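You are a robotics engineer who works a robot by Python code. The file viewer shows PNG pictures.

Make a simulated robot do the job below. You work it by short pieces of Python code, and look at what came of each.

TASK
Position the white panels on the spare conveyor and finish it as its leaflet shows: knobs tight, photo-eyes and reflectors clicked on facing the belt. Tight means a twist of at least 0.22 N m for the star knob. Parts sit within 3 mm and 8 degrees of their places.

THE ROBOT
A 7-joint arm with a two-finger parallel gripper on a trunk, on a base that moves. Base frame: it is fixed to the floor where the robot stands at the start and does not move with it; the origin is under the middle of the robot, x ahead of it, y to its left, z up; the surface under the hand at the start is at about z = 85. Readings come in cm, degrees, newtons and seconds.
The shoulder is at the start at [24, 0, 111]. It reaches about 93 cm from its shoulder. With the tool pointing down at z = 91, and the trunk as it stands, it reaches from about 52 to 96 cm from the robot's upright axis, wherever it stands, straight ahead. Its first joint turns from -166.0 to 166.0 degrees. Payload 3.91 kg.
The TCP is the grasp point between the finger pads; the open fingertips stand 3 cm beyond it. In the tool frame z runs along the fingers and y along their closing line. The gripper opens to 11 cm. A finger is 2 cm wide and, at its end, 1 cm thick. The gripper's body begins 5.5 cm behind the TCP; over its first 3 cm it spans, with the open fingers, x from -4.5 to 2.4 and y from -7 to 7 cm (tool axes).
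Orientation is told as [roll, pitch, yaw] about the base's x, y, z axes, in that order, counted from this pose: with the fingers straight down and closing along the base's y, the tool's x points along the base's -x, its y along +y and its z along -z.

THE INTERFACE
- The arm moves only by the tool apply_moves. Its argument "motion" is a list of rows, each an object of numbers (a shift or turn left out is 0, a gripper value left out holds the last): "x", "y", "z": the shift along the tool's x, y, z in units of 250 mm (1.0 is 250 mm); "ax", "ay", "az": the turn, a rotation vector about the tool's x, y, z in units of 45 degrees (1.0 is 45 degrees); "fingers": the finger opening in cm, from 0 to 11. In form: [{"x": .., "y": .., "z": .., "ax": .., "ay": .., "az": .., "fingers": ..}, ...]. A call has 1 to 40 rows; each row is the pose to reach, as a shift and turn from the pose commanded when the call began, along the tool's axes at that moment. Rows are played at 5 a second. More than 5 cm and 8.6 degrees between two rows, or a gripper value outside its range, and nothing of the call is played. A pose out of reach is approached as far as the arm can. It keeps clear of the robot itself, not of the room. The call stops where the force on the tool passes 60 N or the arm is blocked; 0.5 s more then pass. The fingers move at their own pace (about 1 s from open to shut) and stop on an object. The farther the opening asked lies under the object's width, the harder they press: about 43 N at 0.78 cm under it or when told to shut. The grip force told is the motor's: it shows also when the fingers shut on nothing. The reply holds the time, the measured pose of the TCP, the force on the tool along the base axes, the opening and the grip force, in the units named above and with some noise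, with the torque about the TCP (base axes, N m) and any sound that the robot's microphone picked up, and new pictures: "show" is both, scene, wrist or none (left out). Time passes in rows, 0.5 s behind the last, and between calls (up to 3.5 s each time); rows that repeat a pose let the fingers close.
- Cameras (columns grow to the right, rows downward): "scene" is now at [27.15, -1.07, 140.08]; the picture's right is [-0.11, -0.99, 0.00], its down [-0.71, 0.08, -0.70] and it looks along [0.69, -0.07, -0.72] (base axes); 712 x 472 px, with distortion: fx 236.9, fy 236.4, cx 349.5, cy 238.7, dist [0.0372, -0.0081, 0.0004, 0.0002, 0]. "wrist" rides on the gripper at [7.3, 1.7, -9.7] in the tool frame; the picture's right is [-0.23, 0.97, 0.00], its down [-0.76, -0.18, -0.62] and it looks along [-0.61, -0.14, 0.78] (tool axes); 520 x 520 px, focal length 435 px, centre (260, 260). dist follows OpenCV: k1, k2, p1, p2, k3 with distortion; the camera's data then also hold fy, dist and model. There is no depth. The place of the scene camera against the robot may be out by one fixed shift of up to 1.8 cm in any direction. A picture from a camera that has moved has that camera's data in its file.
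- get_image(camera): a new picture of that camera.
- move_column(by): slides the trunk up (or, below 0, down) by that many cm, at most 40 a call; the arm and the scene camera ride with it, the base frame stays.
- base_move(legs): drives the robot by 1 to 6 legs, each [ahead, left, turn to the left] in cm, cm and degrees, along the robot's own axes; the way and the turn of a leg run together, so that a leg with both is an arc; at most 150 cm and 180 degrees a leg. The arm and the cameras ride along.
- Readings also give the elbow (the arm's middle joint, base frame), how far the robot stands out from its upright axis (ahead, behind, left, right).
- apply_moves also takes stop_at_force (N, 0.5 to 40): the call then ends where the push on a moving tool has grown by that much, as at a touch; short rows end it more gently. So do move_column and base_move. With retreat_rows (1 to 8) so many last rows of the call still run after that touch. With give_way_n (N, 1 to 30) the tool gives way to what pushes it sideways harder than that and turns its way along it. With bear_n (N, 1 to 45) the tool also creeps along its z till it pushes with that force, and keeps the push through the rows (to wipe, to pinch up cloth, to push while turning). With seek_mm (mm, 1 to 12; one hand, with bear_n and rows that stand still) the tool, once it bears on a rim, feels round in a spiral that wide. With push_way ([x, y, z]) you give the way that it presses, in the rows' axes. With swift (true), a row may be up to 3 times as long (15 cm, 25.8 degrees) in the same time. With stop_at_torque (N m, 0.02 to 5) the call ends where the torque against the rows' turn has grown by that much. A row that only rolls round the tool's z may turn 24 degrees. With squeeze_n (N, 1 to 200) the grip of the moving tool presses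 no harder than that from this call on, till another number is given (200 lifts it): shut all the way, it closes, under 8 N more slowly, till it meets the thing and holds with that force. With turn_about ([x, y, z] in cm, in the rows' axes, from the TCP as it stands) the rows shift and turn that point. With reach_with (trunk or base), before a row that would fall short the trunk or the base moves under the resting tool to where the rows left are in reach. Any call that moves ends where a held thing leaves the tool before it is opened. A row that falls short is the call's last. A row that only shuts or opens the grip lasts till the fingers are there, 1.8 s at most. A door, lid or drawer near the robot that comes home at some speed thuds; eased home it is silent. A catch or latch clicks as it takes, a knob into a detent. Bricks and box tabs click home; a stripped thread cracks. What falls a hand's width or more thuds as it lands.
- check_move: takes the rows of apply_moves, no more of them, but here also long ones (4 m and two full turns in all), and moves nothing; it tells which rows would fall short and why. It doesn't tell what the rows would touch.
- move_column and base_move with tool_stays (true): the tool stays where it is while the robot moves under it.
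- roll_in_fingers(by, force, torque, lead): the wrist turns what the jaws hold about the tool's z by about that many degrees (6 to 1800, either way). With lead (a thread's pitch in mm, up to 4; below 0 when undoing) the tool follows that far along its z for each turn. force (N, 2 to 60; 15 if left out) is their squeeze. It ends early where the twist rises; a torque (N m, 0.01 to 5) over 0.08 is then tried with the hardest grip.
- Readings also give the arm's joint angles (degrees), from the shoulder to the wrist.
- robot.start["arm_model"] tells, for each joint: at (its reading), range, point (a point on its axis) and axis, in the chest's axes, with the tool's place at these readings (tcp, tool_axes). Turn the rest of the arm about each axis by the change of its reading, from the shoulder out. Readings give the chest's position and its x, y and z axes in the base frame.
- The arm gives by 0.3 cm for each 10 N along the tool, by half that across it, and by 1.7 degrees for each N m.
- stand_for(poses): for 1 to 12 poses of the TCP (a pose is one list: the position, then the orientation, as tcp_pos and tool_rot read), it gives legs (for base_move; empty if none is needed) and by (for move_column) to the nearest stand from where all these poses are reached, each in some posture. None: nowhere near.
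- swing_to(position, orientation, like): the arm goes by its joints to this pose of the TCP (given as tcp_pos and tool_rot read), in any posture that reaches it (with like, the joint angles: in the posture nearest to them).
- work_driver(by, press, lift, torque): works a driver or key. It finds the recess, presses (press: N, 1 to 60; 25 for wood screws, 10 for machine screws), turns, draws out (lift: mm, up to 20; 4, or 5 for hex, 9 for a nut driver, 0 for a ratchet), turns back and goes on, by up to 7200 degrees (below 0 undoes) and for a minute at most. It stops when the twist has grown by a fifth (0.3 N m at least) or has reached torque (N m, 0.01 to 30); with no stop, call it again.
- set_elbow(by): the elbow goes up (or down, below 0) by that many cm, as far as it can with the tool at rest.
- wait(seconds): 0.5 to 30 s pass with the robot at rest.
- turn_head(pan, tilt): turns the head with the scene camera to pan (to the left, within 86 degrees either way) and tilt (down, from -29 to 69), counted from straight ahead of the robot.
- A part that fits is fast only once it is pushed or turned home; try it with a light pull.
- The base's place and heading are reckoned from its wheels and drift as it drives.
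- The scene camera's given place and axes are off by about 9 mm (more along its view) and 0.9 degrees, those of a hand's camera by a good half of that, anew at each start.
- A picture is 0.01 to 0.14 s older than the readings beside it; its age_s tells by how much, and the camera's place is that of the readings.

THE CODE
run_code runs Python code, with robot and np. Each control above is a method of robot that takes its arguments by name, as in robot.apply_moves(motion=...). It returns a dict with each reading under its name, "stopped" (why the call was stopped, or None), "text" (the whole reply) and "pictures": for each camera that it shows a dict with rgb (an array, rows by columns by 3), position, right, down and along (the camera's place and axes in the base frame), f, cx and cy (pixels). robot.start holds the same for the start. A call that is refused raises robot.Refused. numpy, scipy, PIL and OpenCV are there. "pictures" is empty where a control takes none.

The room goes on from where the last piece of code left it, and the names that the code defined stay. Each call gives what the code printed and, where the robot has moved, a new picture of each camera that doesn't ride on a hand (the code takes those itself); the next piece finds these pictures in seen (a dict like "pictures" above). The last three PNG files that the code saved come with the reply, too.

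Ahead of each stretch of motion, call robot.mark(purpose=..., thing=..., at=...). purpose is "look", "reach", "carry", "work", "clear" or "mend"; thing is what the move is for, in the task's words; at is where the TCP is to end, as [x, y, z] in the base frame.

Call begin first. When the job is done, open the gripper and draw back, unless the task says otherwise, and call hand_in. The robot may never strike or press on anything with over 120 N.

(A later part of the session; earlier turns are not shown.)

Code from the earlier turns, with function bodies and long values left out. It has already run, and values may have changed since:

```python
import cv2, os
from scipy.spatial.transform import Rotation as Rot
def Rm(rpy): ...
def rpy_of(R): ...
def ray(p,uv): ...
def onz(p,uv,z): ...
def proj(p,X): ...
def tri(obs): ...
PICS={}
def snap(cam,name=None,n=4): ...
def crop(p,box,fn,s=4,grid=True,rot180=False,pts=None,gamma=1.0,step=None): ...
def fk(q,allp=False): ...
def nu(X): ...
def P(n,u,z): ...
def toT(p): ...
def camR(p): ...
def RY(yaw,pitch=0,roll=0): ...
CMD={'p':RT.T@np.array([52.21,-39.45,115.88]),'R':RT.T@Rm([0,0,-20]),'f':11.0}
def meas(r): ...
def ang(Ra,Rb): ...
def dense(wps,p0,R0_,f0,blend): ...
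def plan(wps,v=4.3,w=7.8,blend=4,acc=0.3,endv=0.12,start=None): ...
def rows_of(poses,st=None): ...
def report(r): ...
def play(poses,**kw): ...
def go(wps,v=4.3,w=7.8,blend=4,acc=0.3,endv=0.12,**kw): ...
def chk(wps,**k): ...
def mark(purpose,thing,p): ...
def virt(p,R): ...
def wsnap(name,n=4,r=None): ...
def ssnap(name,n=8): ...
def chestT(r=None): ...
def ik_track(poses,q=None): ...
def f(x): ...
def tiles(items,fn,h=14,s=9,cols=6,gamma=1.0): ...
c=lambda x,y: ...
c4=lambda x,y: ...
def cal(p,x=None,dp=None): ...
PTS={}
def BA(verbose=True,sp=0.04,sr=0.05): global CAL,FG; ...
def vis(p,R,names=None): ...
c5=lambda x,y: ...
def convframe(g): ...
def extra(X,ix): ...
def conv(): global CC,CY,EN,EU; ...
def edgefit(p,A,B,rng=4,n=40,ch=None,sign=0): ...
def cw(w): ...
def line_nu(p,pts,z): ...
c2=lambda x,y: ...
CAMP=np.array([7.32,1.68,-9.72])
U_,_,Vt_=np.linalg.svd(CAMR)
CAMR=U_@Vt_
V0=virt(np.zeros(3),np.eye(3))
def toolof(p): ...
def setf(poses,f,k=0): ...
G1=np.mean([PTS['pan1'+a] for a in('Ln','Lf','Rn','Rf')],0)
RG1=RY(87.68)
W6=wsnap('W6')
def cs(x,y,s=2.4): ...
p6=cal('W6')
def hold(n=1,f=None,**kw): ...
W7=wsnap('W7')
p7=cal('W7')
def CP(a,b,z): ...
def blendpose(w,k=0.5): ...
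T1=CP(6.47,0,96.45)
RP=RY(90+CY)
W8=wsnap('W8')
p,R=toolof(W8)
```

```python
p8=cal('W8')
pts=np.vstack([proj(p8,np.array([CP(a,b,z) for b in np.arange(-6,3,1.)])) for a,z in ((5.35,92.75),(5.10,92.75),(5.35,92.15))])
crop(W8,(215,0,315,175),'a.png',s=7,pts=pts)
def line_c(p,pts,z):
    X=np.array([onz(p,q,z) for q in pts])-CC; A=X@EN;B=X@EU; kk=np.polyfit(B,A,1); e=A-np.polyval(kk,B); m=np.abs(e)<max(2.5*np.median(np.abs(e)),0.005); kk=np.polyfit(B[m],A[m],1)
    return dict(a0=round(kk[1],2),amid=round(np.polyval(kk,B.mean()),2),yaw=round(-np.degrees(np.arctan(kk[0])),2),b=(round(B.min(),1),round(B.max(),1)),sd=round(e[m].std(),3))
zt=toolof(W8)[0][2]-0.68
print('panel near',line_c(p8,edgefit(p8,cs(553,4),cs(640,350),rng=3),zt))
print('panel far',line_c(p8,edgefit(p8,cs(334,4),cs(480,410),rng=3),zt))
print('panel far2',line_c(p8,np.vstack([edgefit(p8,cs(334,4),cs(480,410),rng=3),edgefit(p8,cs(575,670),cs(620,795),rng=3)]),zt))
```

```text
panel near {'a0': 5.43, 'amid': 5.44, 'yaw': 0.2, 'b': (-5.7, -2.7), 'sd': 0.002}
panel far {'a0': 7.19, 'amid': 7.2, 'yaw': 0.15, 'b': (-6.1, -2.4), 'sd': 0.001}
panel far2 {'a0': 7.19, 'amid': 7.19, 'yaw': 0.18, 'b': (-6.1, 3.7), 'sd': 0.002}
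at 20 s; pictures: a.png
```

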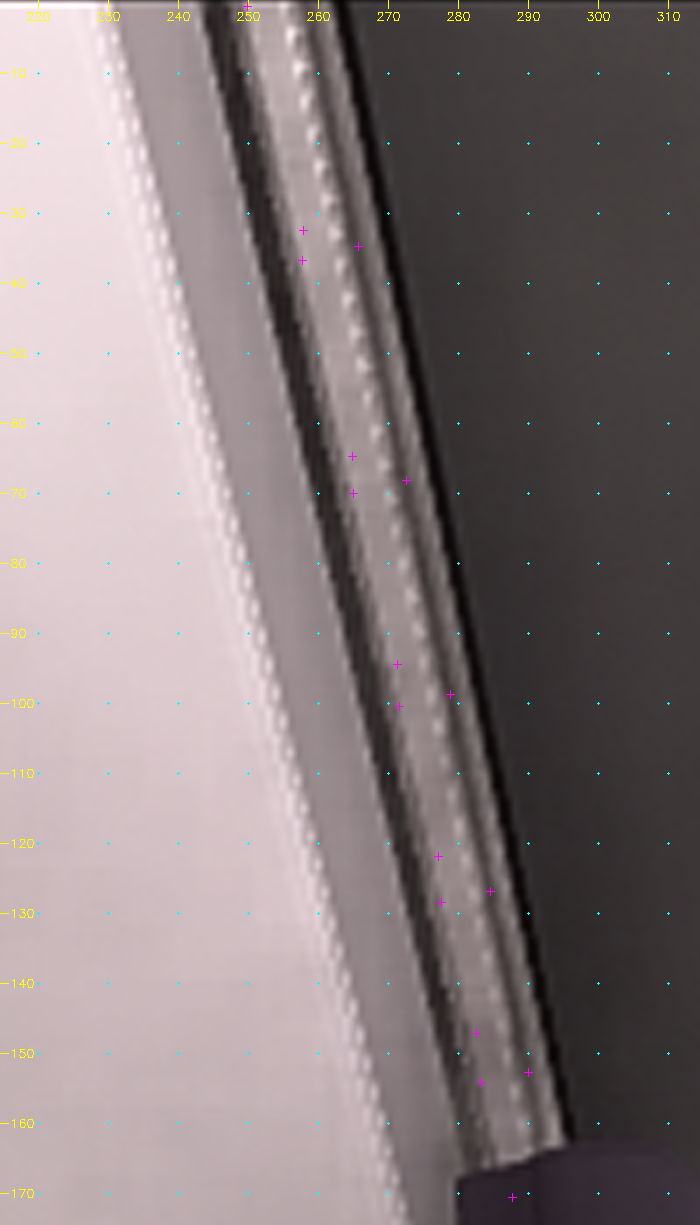

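```python
RP2=RY(90+CY-0.15); T1c=T1+0.21*EN-0.04*EU
r=play([(T1c+[0,0,1.6],RP2,0),(T1c+[0,0,1.1],RP2,0),(T1c+[0,0,0.7],RP2,0),(T1c+[0,0,0.35],RP2,0),(T1c+[0,0,0.1],RP2,0),(T1c+[0,0,-0.1],RP2,0),(T1c+[0,0,-0.25],RP2,0),(T1c+[0,0,-0.4],RP2,0)],stop_at_force=4)
W9=wsnap('W9'); crop(W9,(0,0,520,420),'a.png',s=2.4)
p,R=toolof(W9); print(p.round(2),rpy_of(R).round(2))
crop(ssnap('S9'),(220,180,460,300),'b.png',s=6)
```

```text
t 21.4 pos [85.98 28.12 96.65] rpy [ 0.   0.1 88.3] | cmd [85.98 28.12 96.65] [ 0.   0.  88.4] | F [-0.   0.6 -2.1] M [ 0.03 -0.01 -0.01] grip 1.73 43.2 | q [-56.0, 97.9, 86.6, 109.0, 81.3, 90.5, 38.5] trunk [-62.5, 5.7] stopped: stopped in row 7: the force on the tool changed by as much as was asked; the commanded pose now lies on the row's line, as far along as the tool got
   >> joints allow a turn about the tool's z of: [130.0, -220.0]
   >> stopped in row 7: the force on the tool changed by as much as was asked; the commanded pose now lies on the row's line, as far along as the tool got
[85.98 28.03 96.65] [-0.1   0.15 88.27]
at 21 s; pictures: scene, a.png, b.png
```

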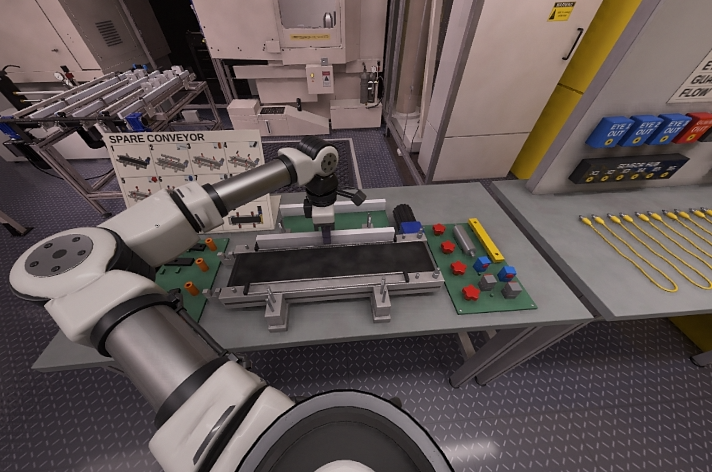

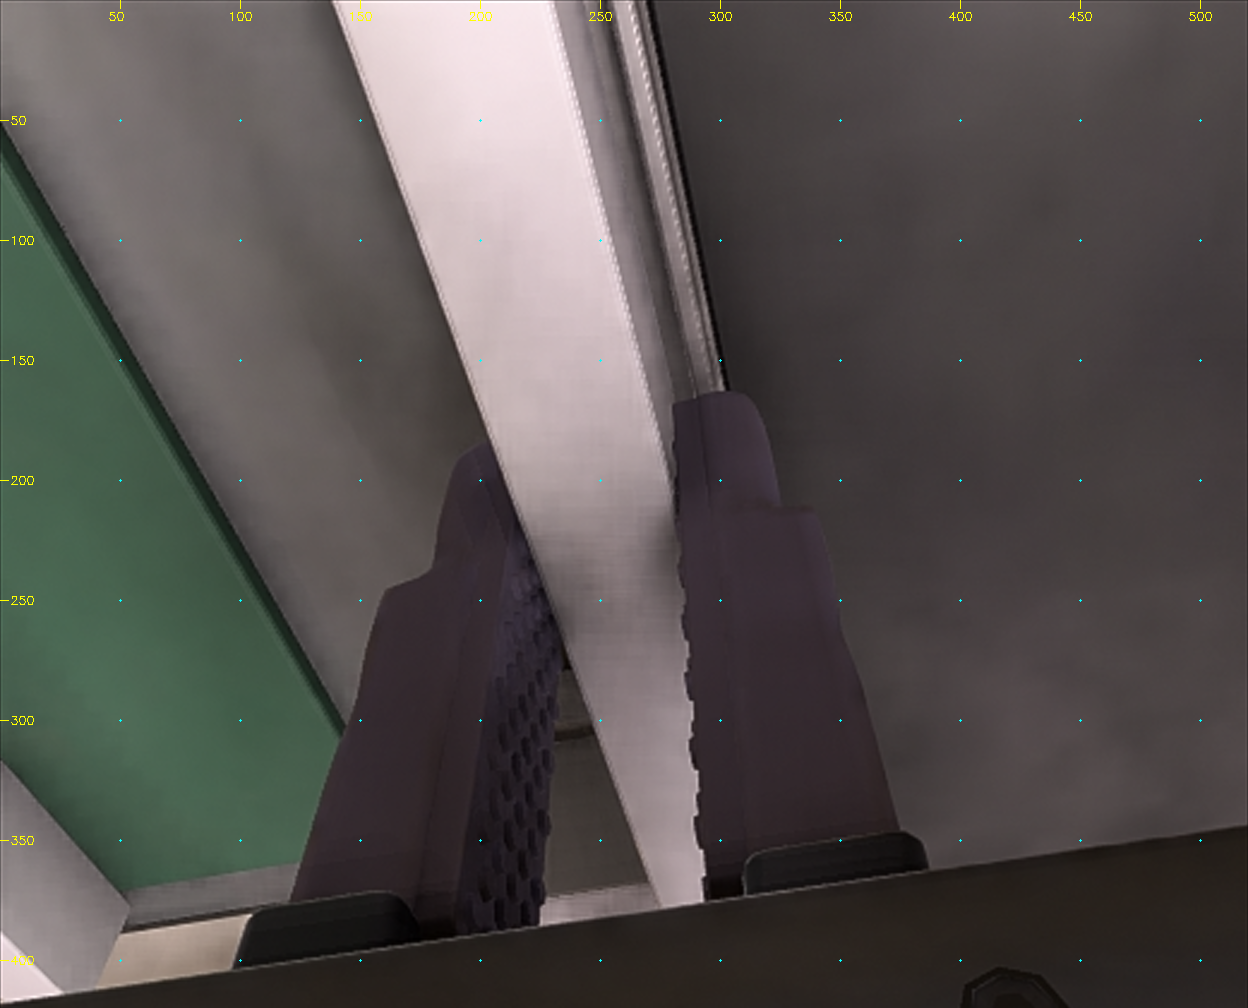

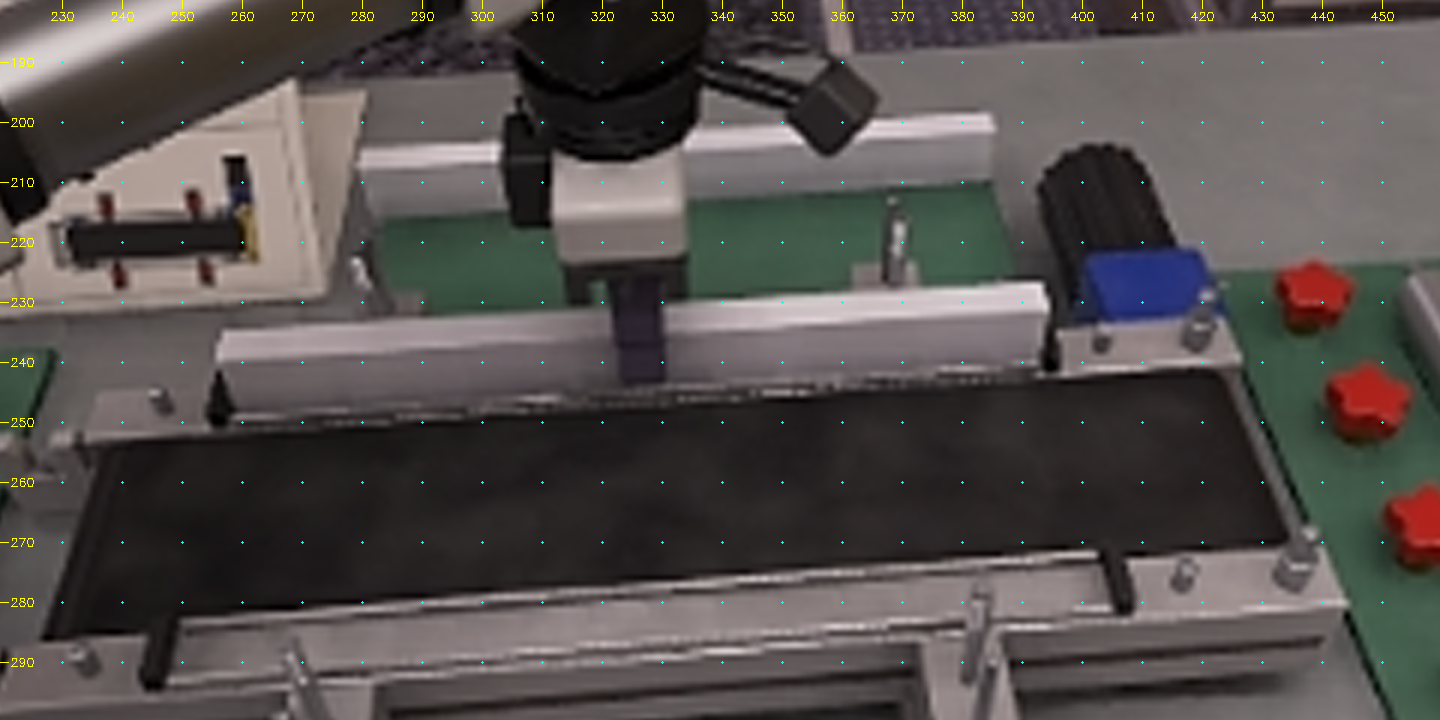

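```python
def release(f,up,thing,v=3.0):
    p=CMD['p'].copy(); R=CMD['R']; mark('clear',thing,p+[0,0,up])
    st=dict(CMD); st['f']=f
    return play([(p,R,f)]+plan([(p+[0,0,up],R,f)],v=v,acc=0.4,endv=0.3,start=st))
r=release(4.0,4.5,'white panel')
W10=wsnap('W10'); crop(W10,(0,0,520,420),'a.png',s=2.4)
p10=cal('W10'); print(toolof(W10)[0].round(2))
pts=np.vstack([proj(p10,np.array([CP(a,b,z) for b in np.arange(-6,12,1.5)])) for a,z in ((5.59,95.85),(7.35,95.85),(5.10,92.75))])
crop(W10,(100,0,400,400),'a.png',s=3,pts=pts)
```

```text
t 23.2 pos [ 85.98  28.03 101.07] rpy [-0.1  0.1 88.3] | cmd [ 85.98  28.12 101.15] [ 0.   0.  88.4] | F [0.2 0.8 0.2] M [-0.02  0.    0.01] grip 4.07 0.1 | q [-56.0, 101.1, 82.3, 107.5, 77.0, 93.6, 39.1] trunk [-62.5, 5.7] stopped: None
   >> joints allow a turn about the tool's z of: [130.0, -220.0]
[ 85.83  28.21 101.14]
at 23 s; pictures: scene, a.png
```

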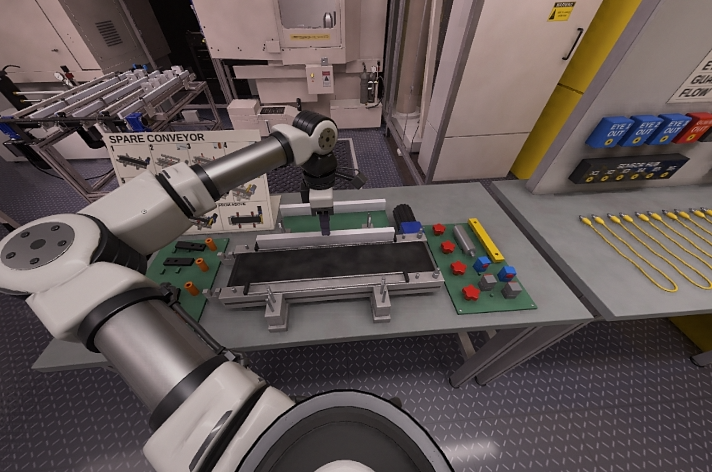

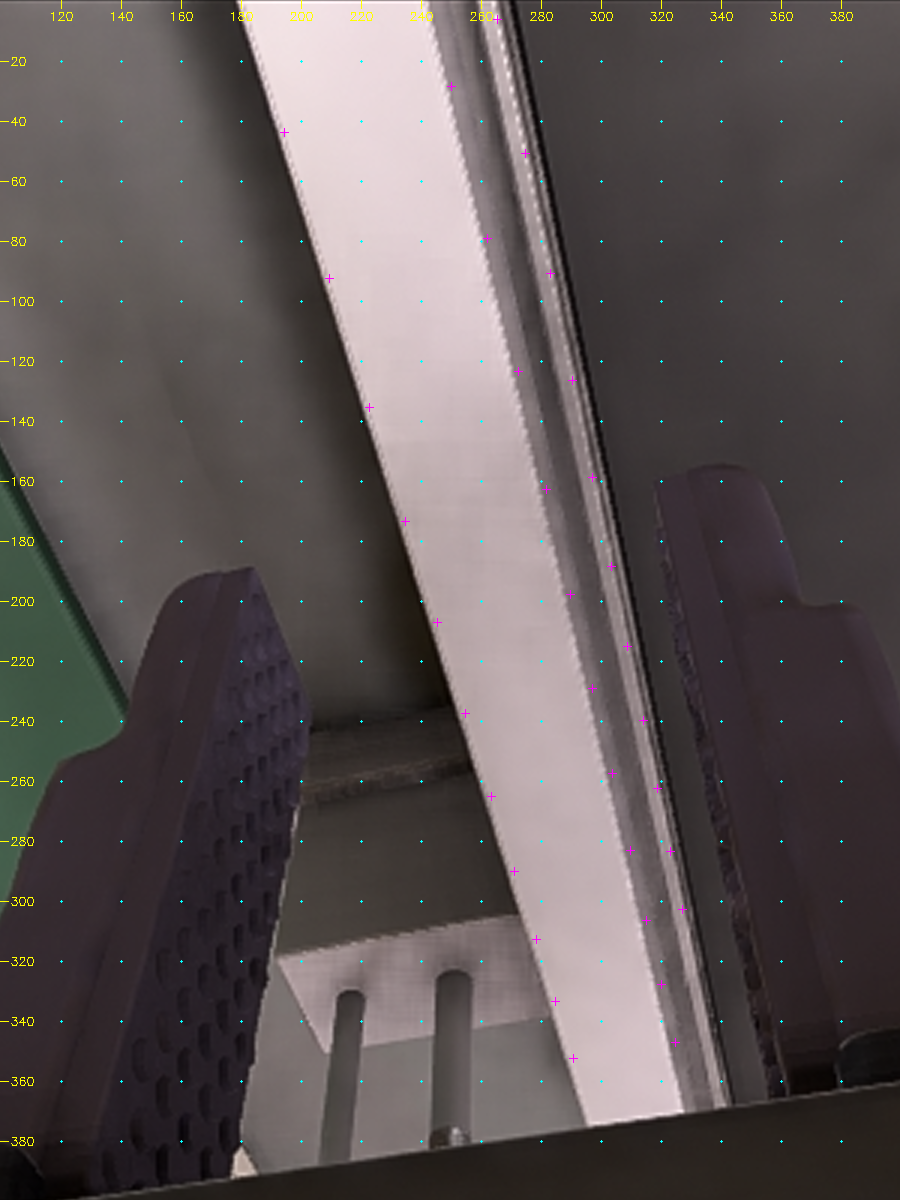

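```python
G2=np.array([106.44,25.39,90.27]); RG2=RY(88.6)
chk([(G2+[0,0,10.5],RG2),(G2,RG2)])
mark('reach','white panel',G2)
r=go([(G2+[0,0,10.5],RG2),(G2,RG2)],v=3.8,blend=5)
W11=wsnap('W11'); crop(W11,(0,0,520,420),'a.png',s=2.4); p11=cal('W11')
for nm,A,B in (('n',cs(545,8),cs(760,880)),('f',cs(322,8),cs(646,895))):
    kk,a,b,sd=line_nu(p11,edgefit(p11,A,B,rng=7),89.67); print(nm,np.polyval(kk,25.3).round(2),(-np.degrees(np.arctan(kk[0]))).round(2),round(a,1),round(b,1),round(sd,3))
p,R=toolof(W11); print(p.round(2),rpy_of(R).round(2))
```

```text
10 rows: every row is in reach
t 25.8 pos [106.55  25.48  90.06] rpy [-0.1 -0.1 88.8] | cmd [106.44  25.39  90.27] [ 0.   0.  88.6] | F [-0.1  0.3  0. ] M [0. 0. 0.] grip 4.07 0.0 | q [-24.4, 91.6, 94.0, 52.4, 86.3, 87.8, 63.4] trunk [-62.5, 5.7] stopped: None
   >> joints allow a turn about the tool's z of: [100.0, -230.0]
n 105.47 -1.25 19.5 31.1 0.003
f 107.23 -1.42 19.0 31.0 0.002
[106.45  25.3   90.23] [-0.08 -0.13 88.74]
at 26 s; pictures: scene, a.png
```

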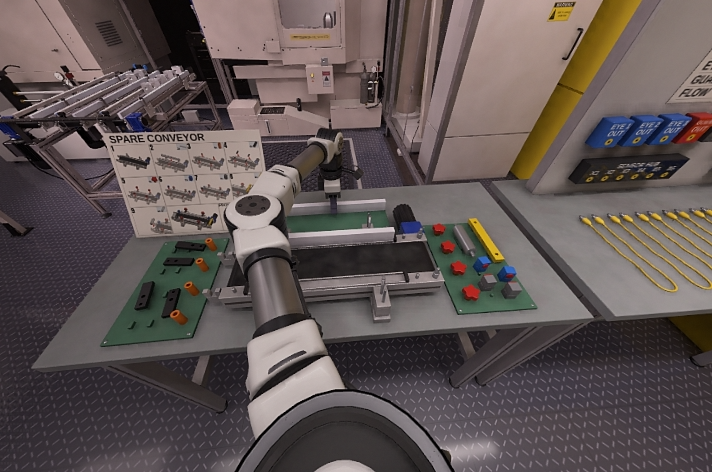

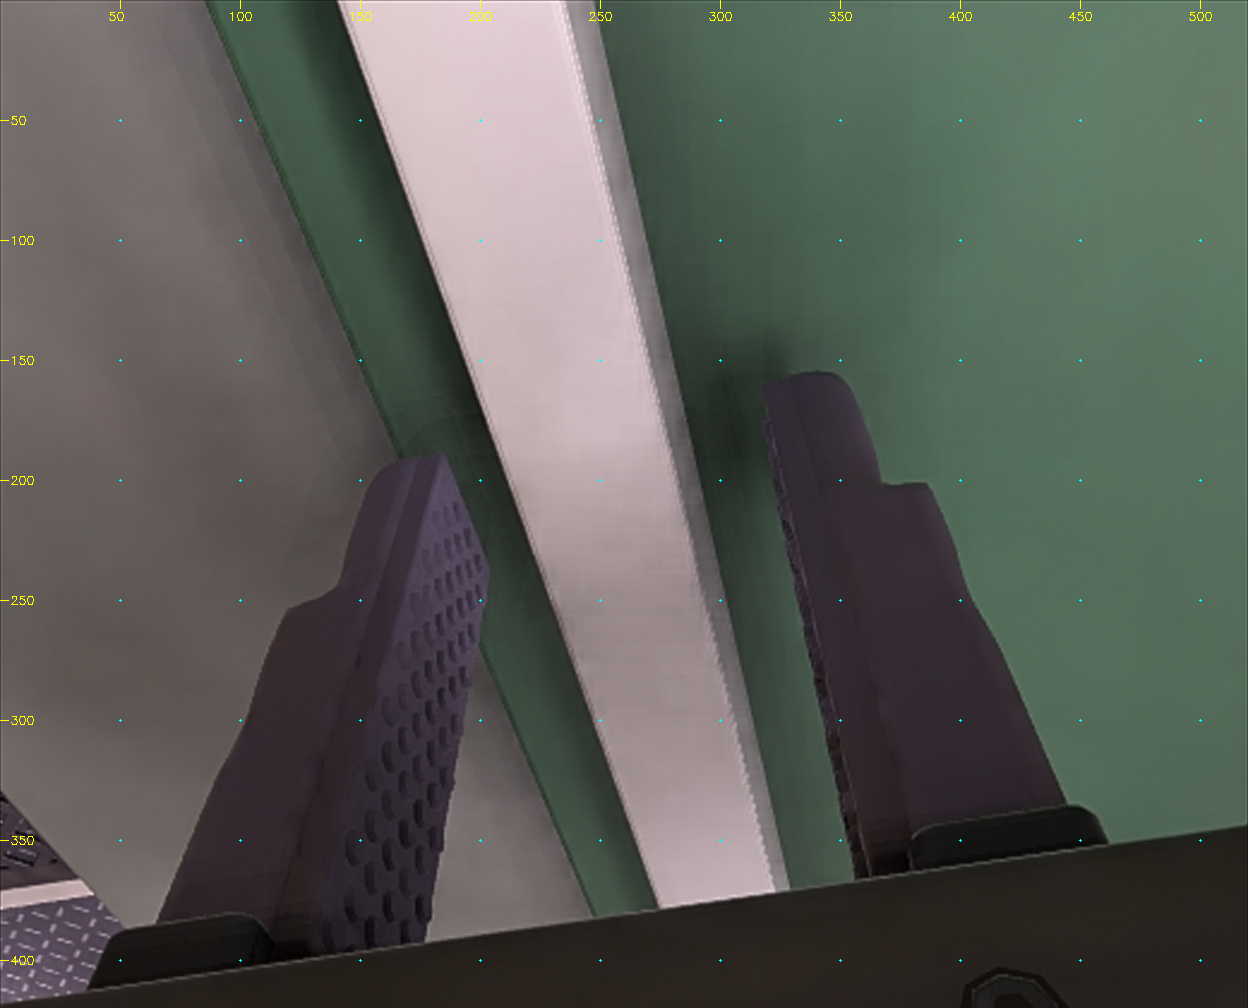

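```python
r=hold(1,0.0)
assert 1.5<r['grip_width']<1.95
T2=CP(-6.47,0,96.45)
mark('carry','white panel',T2)
r=go([(G2+[0,0,14.2],RG2),(T2+[2,0,8],RP),(T2+[0,0,2.0],RP)],v=3.8,blend=[4.5,3.0])
W12=wsnap('W12'); p12=cal('W12')
p,R=toolof(W12); print(p.round(2),rpy_of(R).round(2))
pts=np.vstack([proj(p12,np.array([CP(a,b,z) for b in np.arange(-6,3,1.)])) for a,z in ((-7.59,92.75),(-7.84,92.75))])
crop(W12,(215,0,315,175),'b.png',s=7,pts=pts); crop(W12,(0,0,520,420),'a.png',s=2.4)
zt=p[2]-0.58
print('panel near',line_c(p12,edgefit(p12,cs(553,4),cs(640,350),rng=3),zt))
print('panel far2',line_c(p12,np.vstack([edgefit(p12,cs(334,4),cs(480,410),rng=3),edgefit(p12,cs(575,670),cs(620,795),rng=3)]),zt))
```

```text
t 26.8 pos [106.55  25.49  90.07] rpy [-0.1 -0.1 88.8] | cmd [106.44  25.39  90.27] [ 0.   0.  88.6] | F [ 0.1 -0.2  0.1] M [ 0.01  0.03 -0.02] grip 1.75 42.9 | q [-24.4, 91.6, 94.0, 52.4, 86.3, 87.8, 63.4] trunk [-62.5, 5.7] stopped: None
   >> mean force: [0.06, 0.05, 0.03]
   >> joints allow a turn about the tool's z of: [100.0, -230.0]
t 30.6 pos [73.01 28.72 98.52] rpy [-0.1 -0.1 88.8] | cmd [72.88 28.58 98.45] [ 0.   0.  88.6] | F [ 0.3 -0.6 -2.4] M [-0.03  0.01  0.  ] grip 1.75 43.0 | q [-70.2, 99.8, 79.5, 133.2, 75.8, 90.9, 27.1] trunk [-62.5, 5.7] stopped: None
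   >> joints allow a turn about the tool's z of: [140.0, -150.0]
[72.91 28.65 98.53] [-0.2  -0.18 88.85]
panel near {'a0': -7.35, 'amid': -7.34, 'yaw': 0.15, 'b': (-5.8, -2.7), 'sd': 0.001}
panel far2 {'a0': -5.57, 'amid': -5.57, 'yaw': 0.19, 'b': (-6.2, 3.6), 'sd': 0.004}
at 31 s; pictures: scene, b.png, a.png
```

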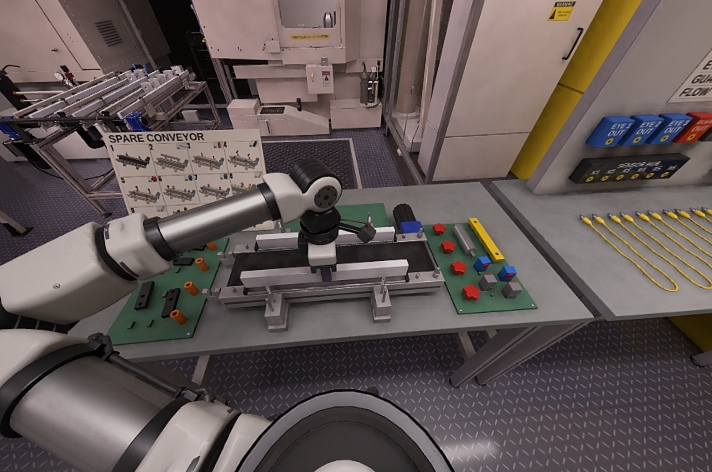

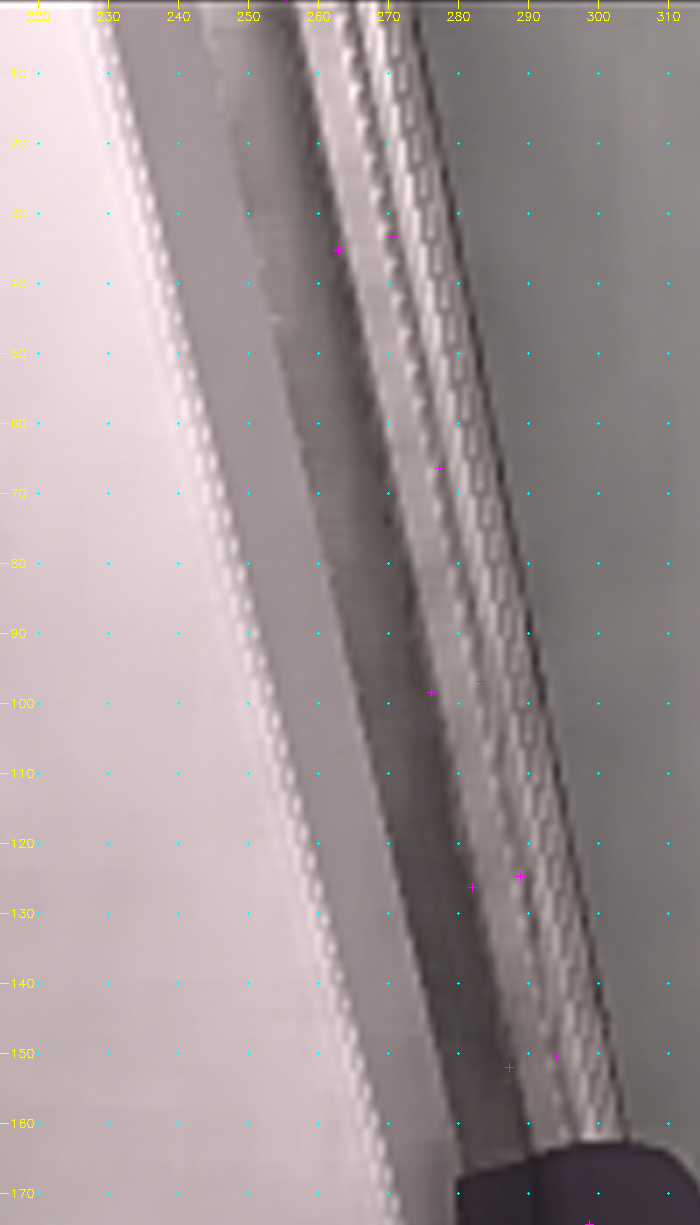

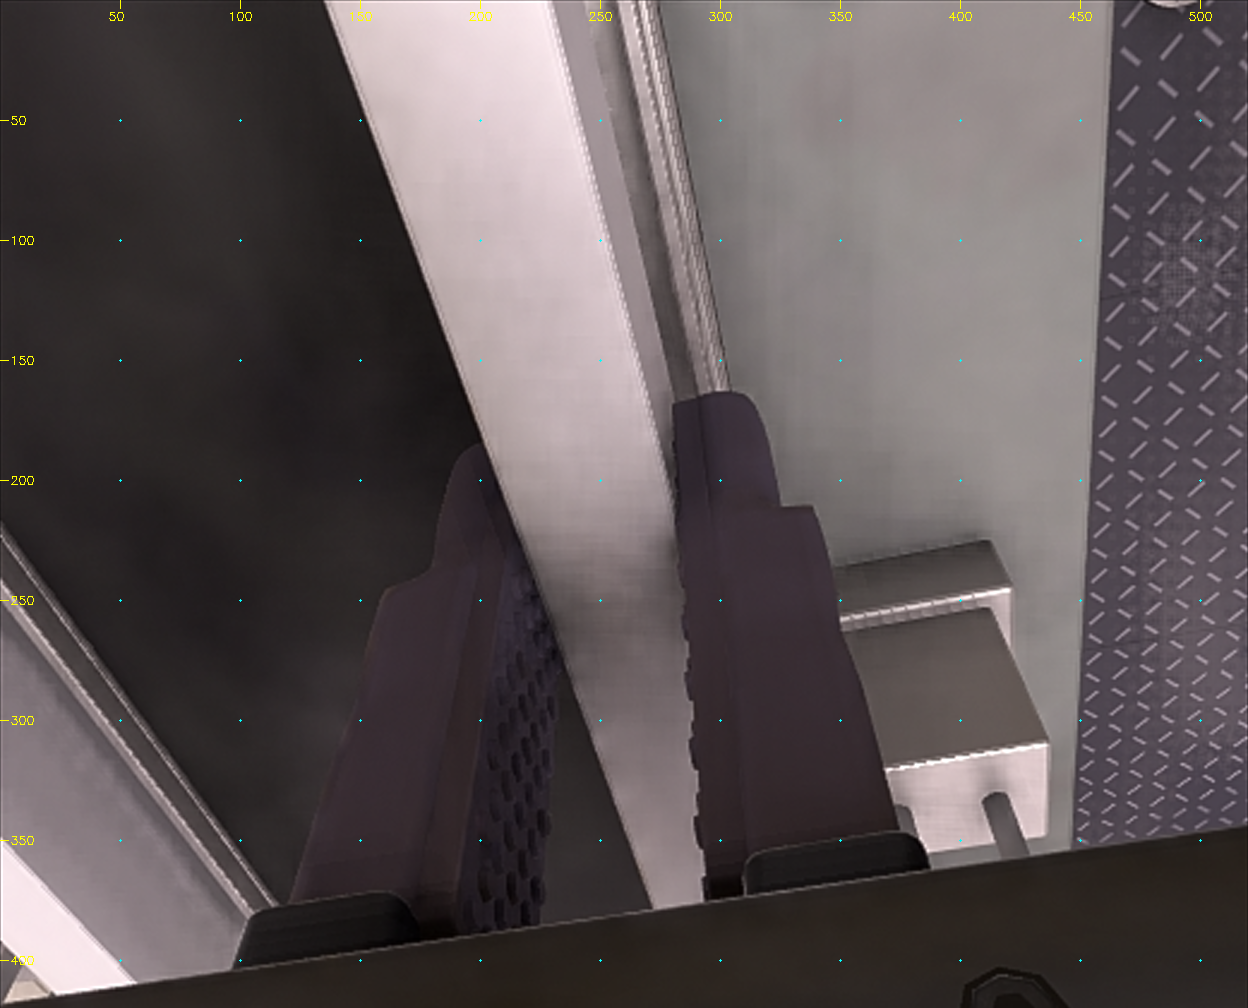

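```python
def lower(p,R,zs,force=4,**kw):
    return play([(np.array([p[0],p[1],z]),R,CMD['f']) for z in zs],stop_at_force=force,**kw)
r=lower(T2,RP,96.45+np.array([1.6,1.1,0.7,0.35,0.1,-0.1,-0.25,-0.4]))
W13=wsnap('W13'); p,R=toolof(W13); print(p.round(2),rpy_of(R).round(2))
crop(W13,(0,0,520,420),'a.png',s=2.4)
crop(ssnap('S13'),(220,200,460,320),'b.png',s=6)
```

```text
t 32.9 pos [72.8  28.65 96.41] rpy [-0.1 -0.1 88.8] | cmd [72.8  28.65 96.41] [ 0.   0.  88.6] | F [-0.3 -0.1 -1.7] M [-0.01 -0.01  0.01] grip 1.75 42.7 | q [-70.2, 98.5, 82.7, 134.2, 78.9, 89.3, 26.7] trunk [-62.4, 5.8] stopped: stopped in row 8: the force on the tool changed by as much as was asked; the commanded pose now lies on the row's line, as far along as the tool got
   >> joints allow a turn about the tool's z of: [140.0, -200.0]
   >> stopped in row 8: the force on the tool changed by as much as was asked; the commanded pose now lies on the row's line, as far along as the tool got
[72.93 28.78 96.34] [-0.06 -0.11 88.88]
at 33 s; pictures: scene, a.png, b.png
```

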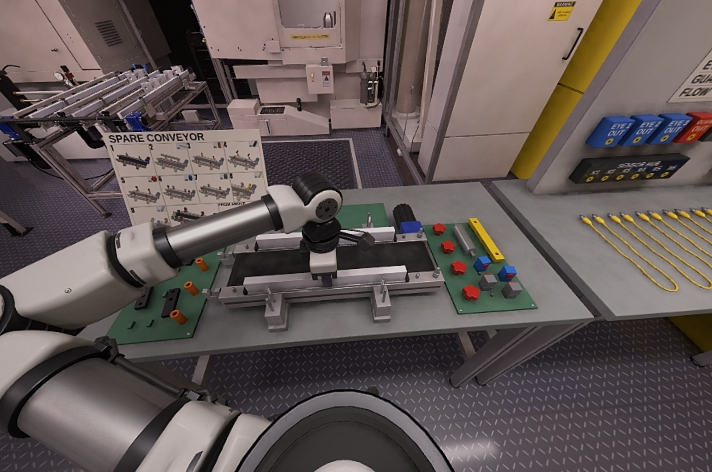

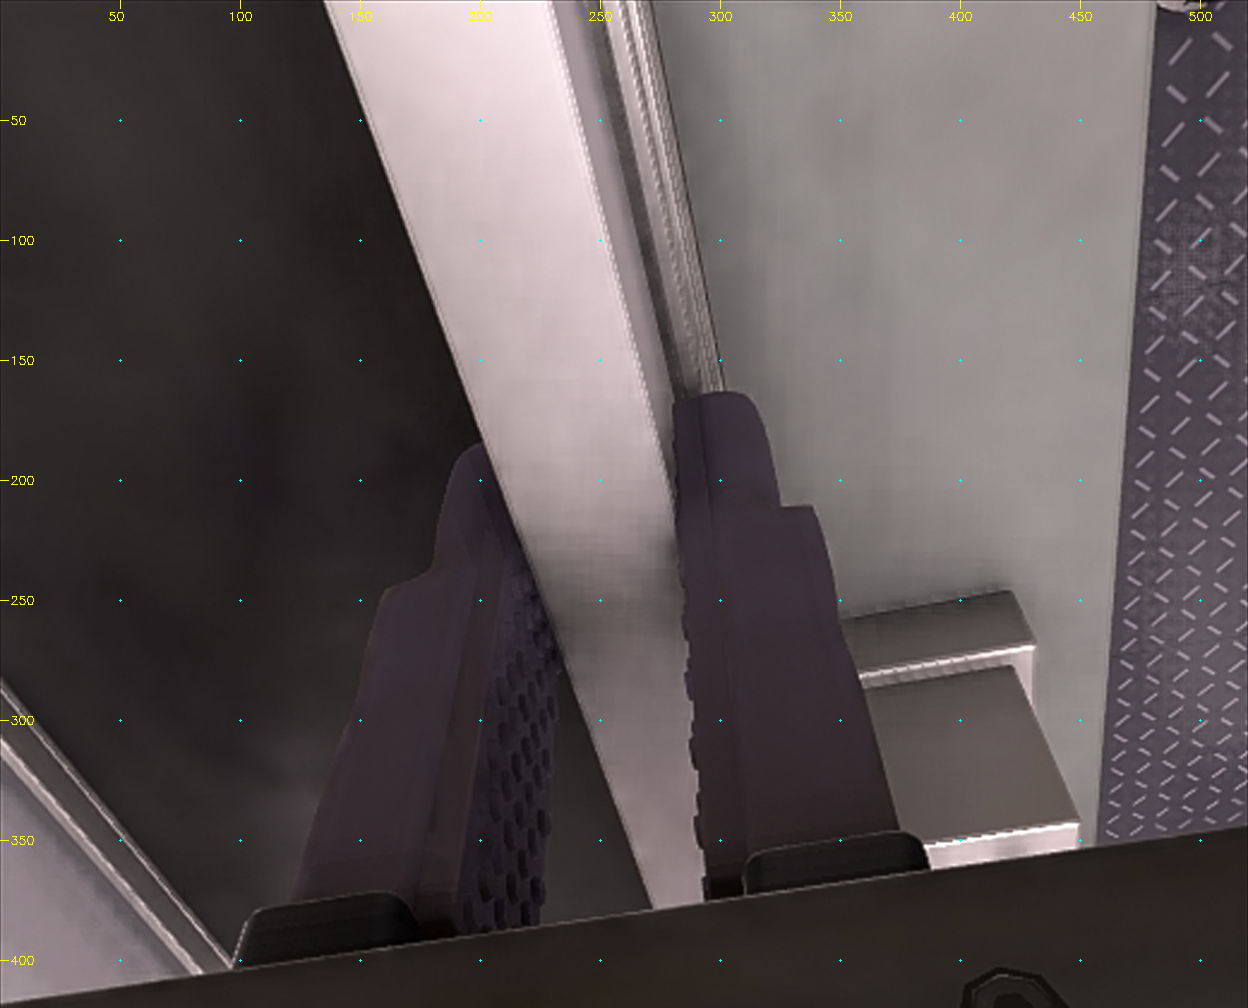

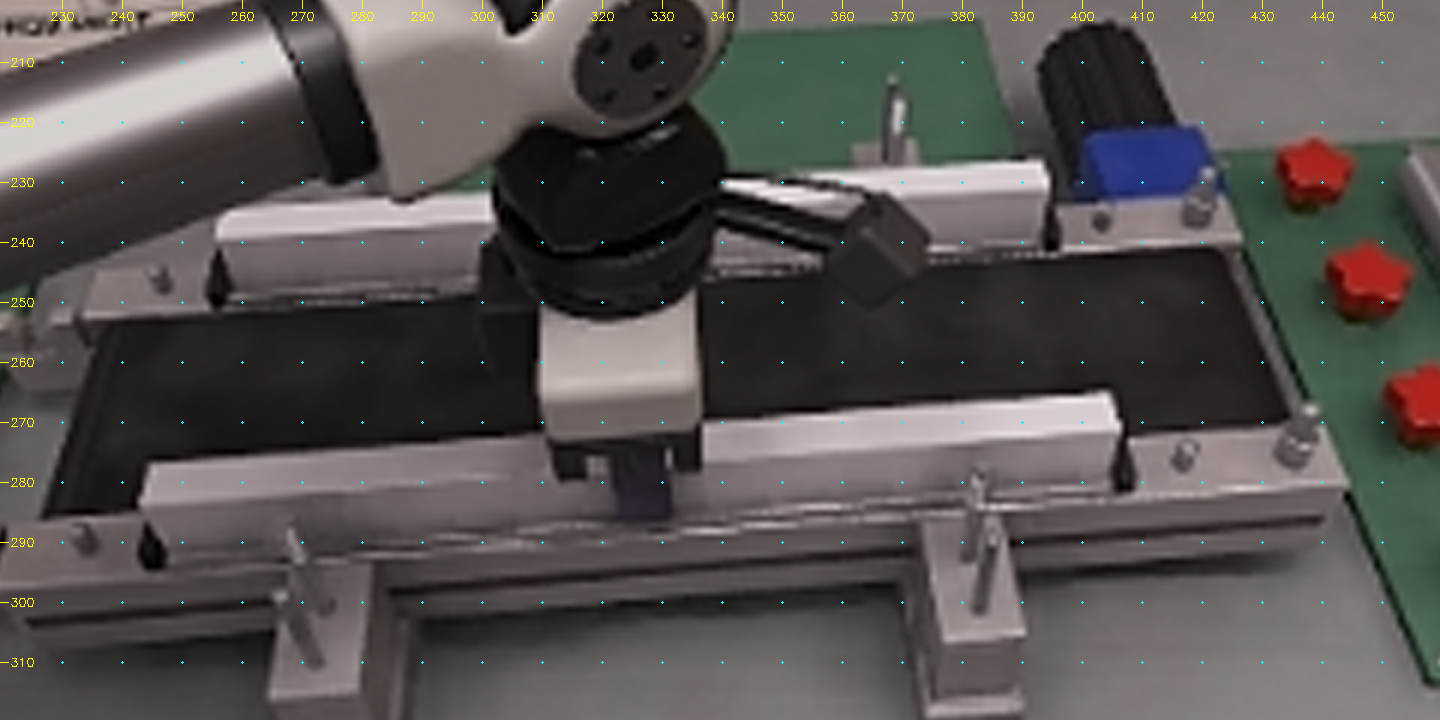

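```python
CMD['p'][:2]=T2[:2]
r=release(4.0,6.0,'white panel')
W14=wsnap('W14'); p14=cal('W14'); print(toolof(W14)[0].round(2))
pts=np.vstack([proj(p14,np.array([CP(a,b,z) for b in np.arange(-6,14,1.5)])) for a,z in ((-5.59,95.85),(-7.35,95.85),(-7.84,92.75))])
crop(W14,(0,0,520,400),'a.png',s=2.6,pts=pts)
def plane_of(p,A,B):
    o,d1=ray(p,A); _,d2=ray(p,B); nn=np.cross(d1,d2); return o,nn/np.linalg.norm(nn)
o,nn=plane_of(cw('W5'),(248,274.7),(158,394)); o4,d4=ray(cw('W4'),c4(1138,233)); TR=o4+d4*((o-o4)@nn)/(d4@nn); print('leaflet top right',TR.round(1),PTS['leafBR'].round(1))
print('leaflet bottom',onz(cw('W4'),c4(0,1137),85.67).round(1))
def fmask(w):
    m=np.ones((520,520),np.uint8); V=cal(V0)
    for sg in(-1,1):
        for (z0,z1,t) in((0.4,2.85,0.95),(-2,0.4,1.6),(-5.5,-2,1.9)):
            B=np.array([[x,sg*(w/2+y),z] for x in(-1.05,1.05) for y in(0.05,t) for z in(z0,z1)])
            cv2.fillConvexPoly(m,cv2.convexHull(proj(V,B).round().astype(np.int32)),0)
    cv2.fillPoly(m,[np.array([[0,418],[520,344],[520,520],[0,520]])],0); return m
def visp(p,R,w,D):
    V=cal(virt(np.array(p,float),R)); m=fmask(w); out={}
    for n,X in D.items():
        u,v=proj(V,np.array(X,float))[0]; ok=4<u<516 and 4<v<516 and m[int(v),int(u)] and (np.array(X)-V['position'])@V['along']>0
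        out[n+('' if ok else '!')]=(int(u),int(v))
    return out
LM=dict(sp1=(93.9,62.7,89.6),sp2=(86.4,62.9,89.6),sp3=(78.9,63.1,89.6),sp4=(71.4,63.3,89.6),b1=(94.5,70,88),b2=(88.7,70.5,88),b3=(78.5,75,88),b4=(75.3,67.5,88),rivLfr=PTS['rivLfr'])
for p,y in (((80,62,108),100),((78,63,106),90),((78,62,107),120)): print(visp(p,RY(y),4,LM))
```

```text
t 34.7 pos [ 72.68  28.76 102.34] rpy [-0.1 -0.1 88.8] | cmd [ 72.88  28.58 102.41] [ 0.   0.  88.6] | F [ 0.6  0.2 -0.2] M [-0.03  0.03  0.01] grip 4.06 0.1 | q [-70.6, 102.3, 74.0, 131.6, 70.3, 93.5, 27.9] trunk [-62.4, 5.8] stopped: None
   >> joints allow a turn about the tool's z of: [150.0, -100.0]
[ 72.8   28.76 102.35]
leaflet top right [115.   45.1 111.7] [100.1  45.5  85.6]
leaflet bottom [101.5  85.5  85.7]
{'sp1': (35, 92), 'sp2': (155, 88), 'sp3': (277, 83), 'sp4': (400, 79), 'b1': (73, 184), 'b2': (150, 185), 'b3': (286, 228), 'b4': (330, 138), 'rivLfr!': (0, 34)}
{'sp1': (4, 134), 'sp2': (119, 108), 'sp3': (243, 81), 'sp4': (377, 52), 'b1': (65, 218), 'b2': (140, 208), 'b3': (288, 231), 'b4': (315, 129), 'rivLfr!': (-32, 82)}
{'sp1!': (-35, -6), 'sp2': (109, 42), 'sp3': (238, 84), 'sp4': (353, 123), 'b1!': (-18, 111), 'b2': (73, 142), 'b3': (205, 229), 'b4': (273, 155), 'rivLfr!': (-62, -89)}
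at 35 s; pictures: scene, a.png
```

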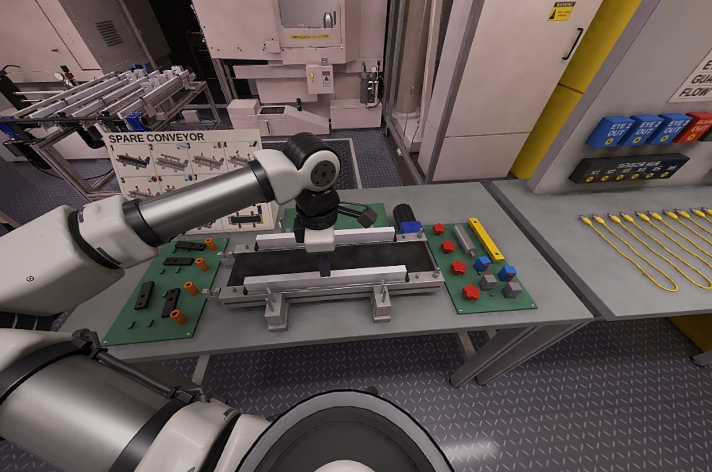

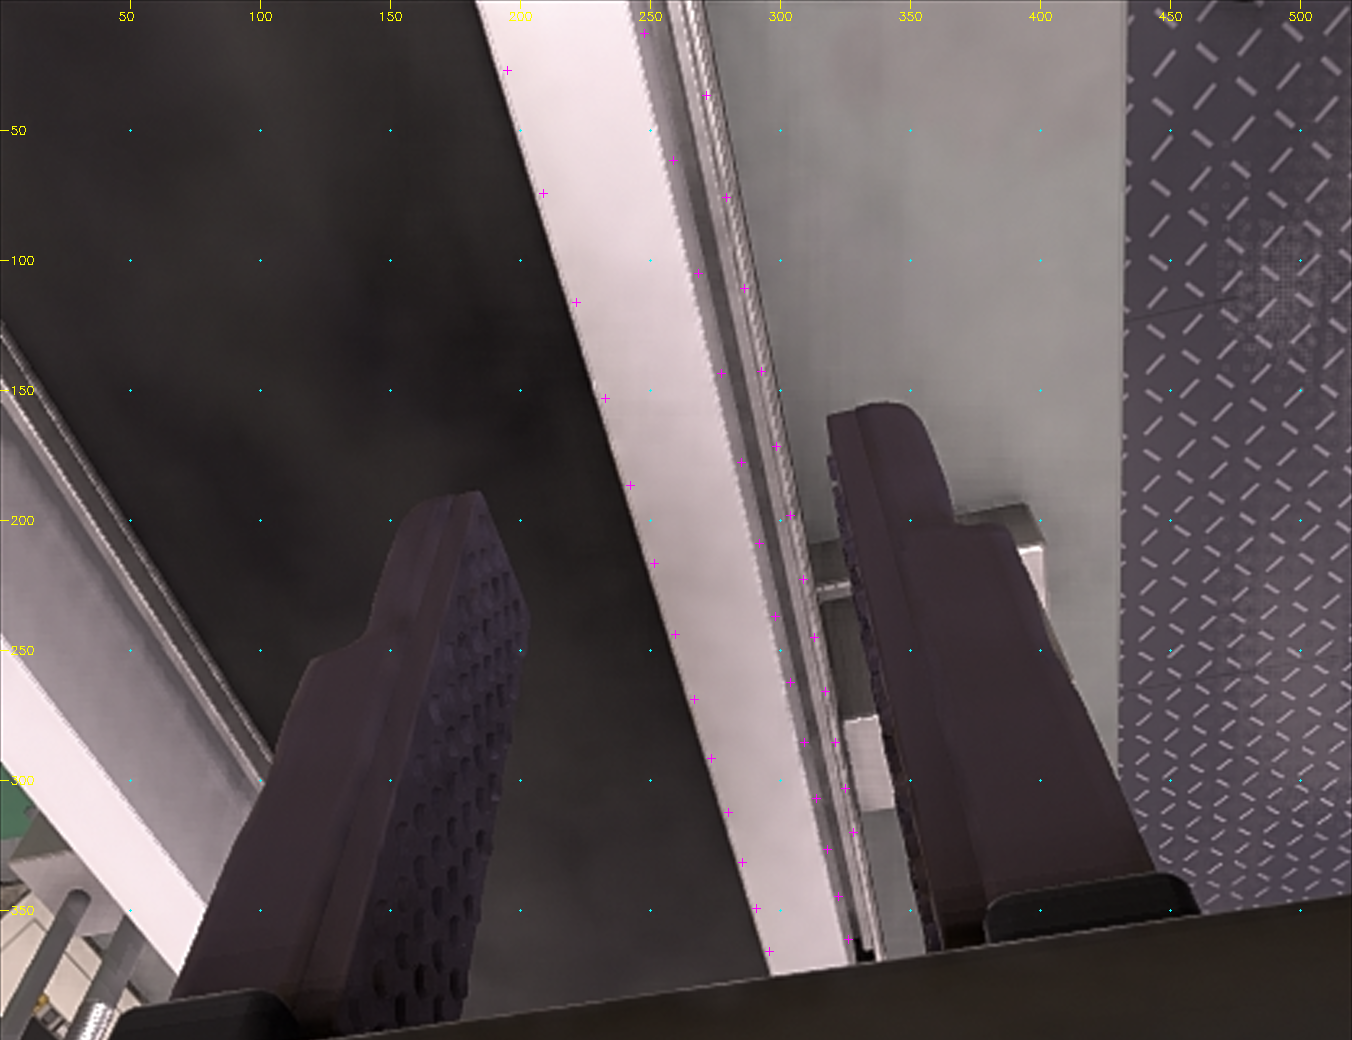

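```python
A2=np.array([81,60.5,106.5])
mark('reach','orange spacer',A2)
r=go([(CMD['p']+[1.5,5,3.5],RY(91)),(A2,RY(102))],blend=3)
W15=wsnap('W15',6); crop(W15,(0,0,520,420),'a.png',s=2.8); print(toolof(W15)[0].round(2))
```

```text
t 37.4 pos [ 81.05  60.52 106.43] rpy [ -0.    0.3 102. ] | cmd [ 81.   60.5 106.5] [  0.   0. 102.] | F [-0.1  0.3 -0.1] M [ 0.   -0.03 -0.01] grip 4.06 0.2 | q [-84.4, 102.2, 78.5, 89.7, 77.5, 101.3, 70.1] trunk [-62.4, 5.8] stopped: None
   >> joints allow a turn about the tool's z of: [100.0, -150.0]
[ 80.95  60.64 106.34]
at 37 s; pictures: scene, a.png
```

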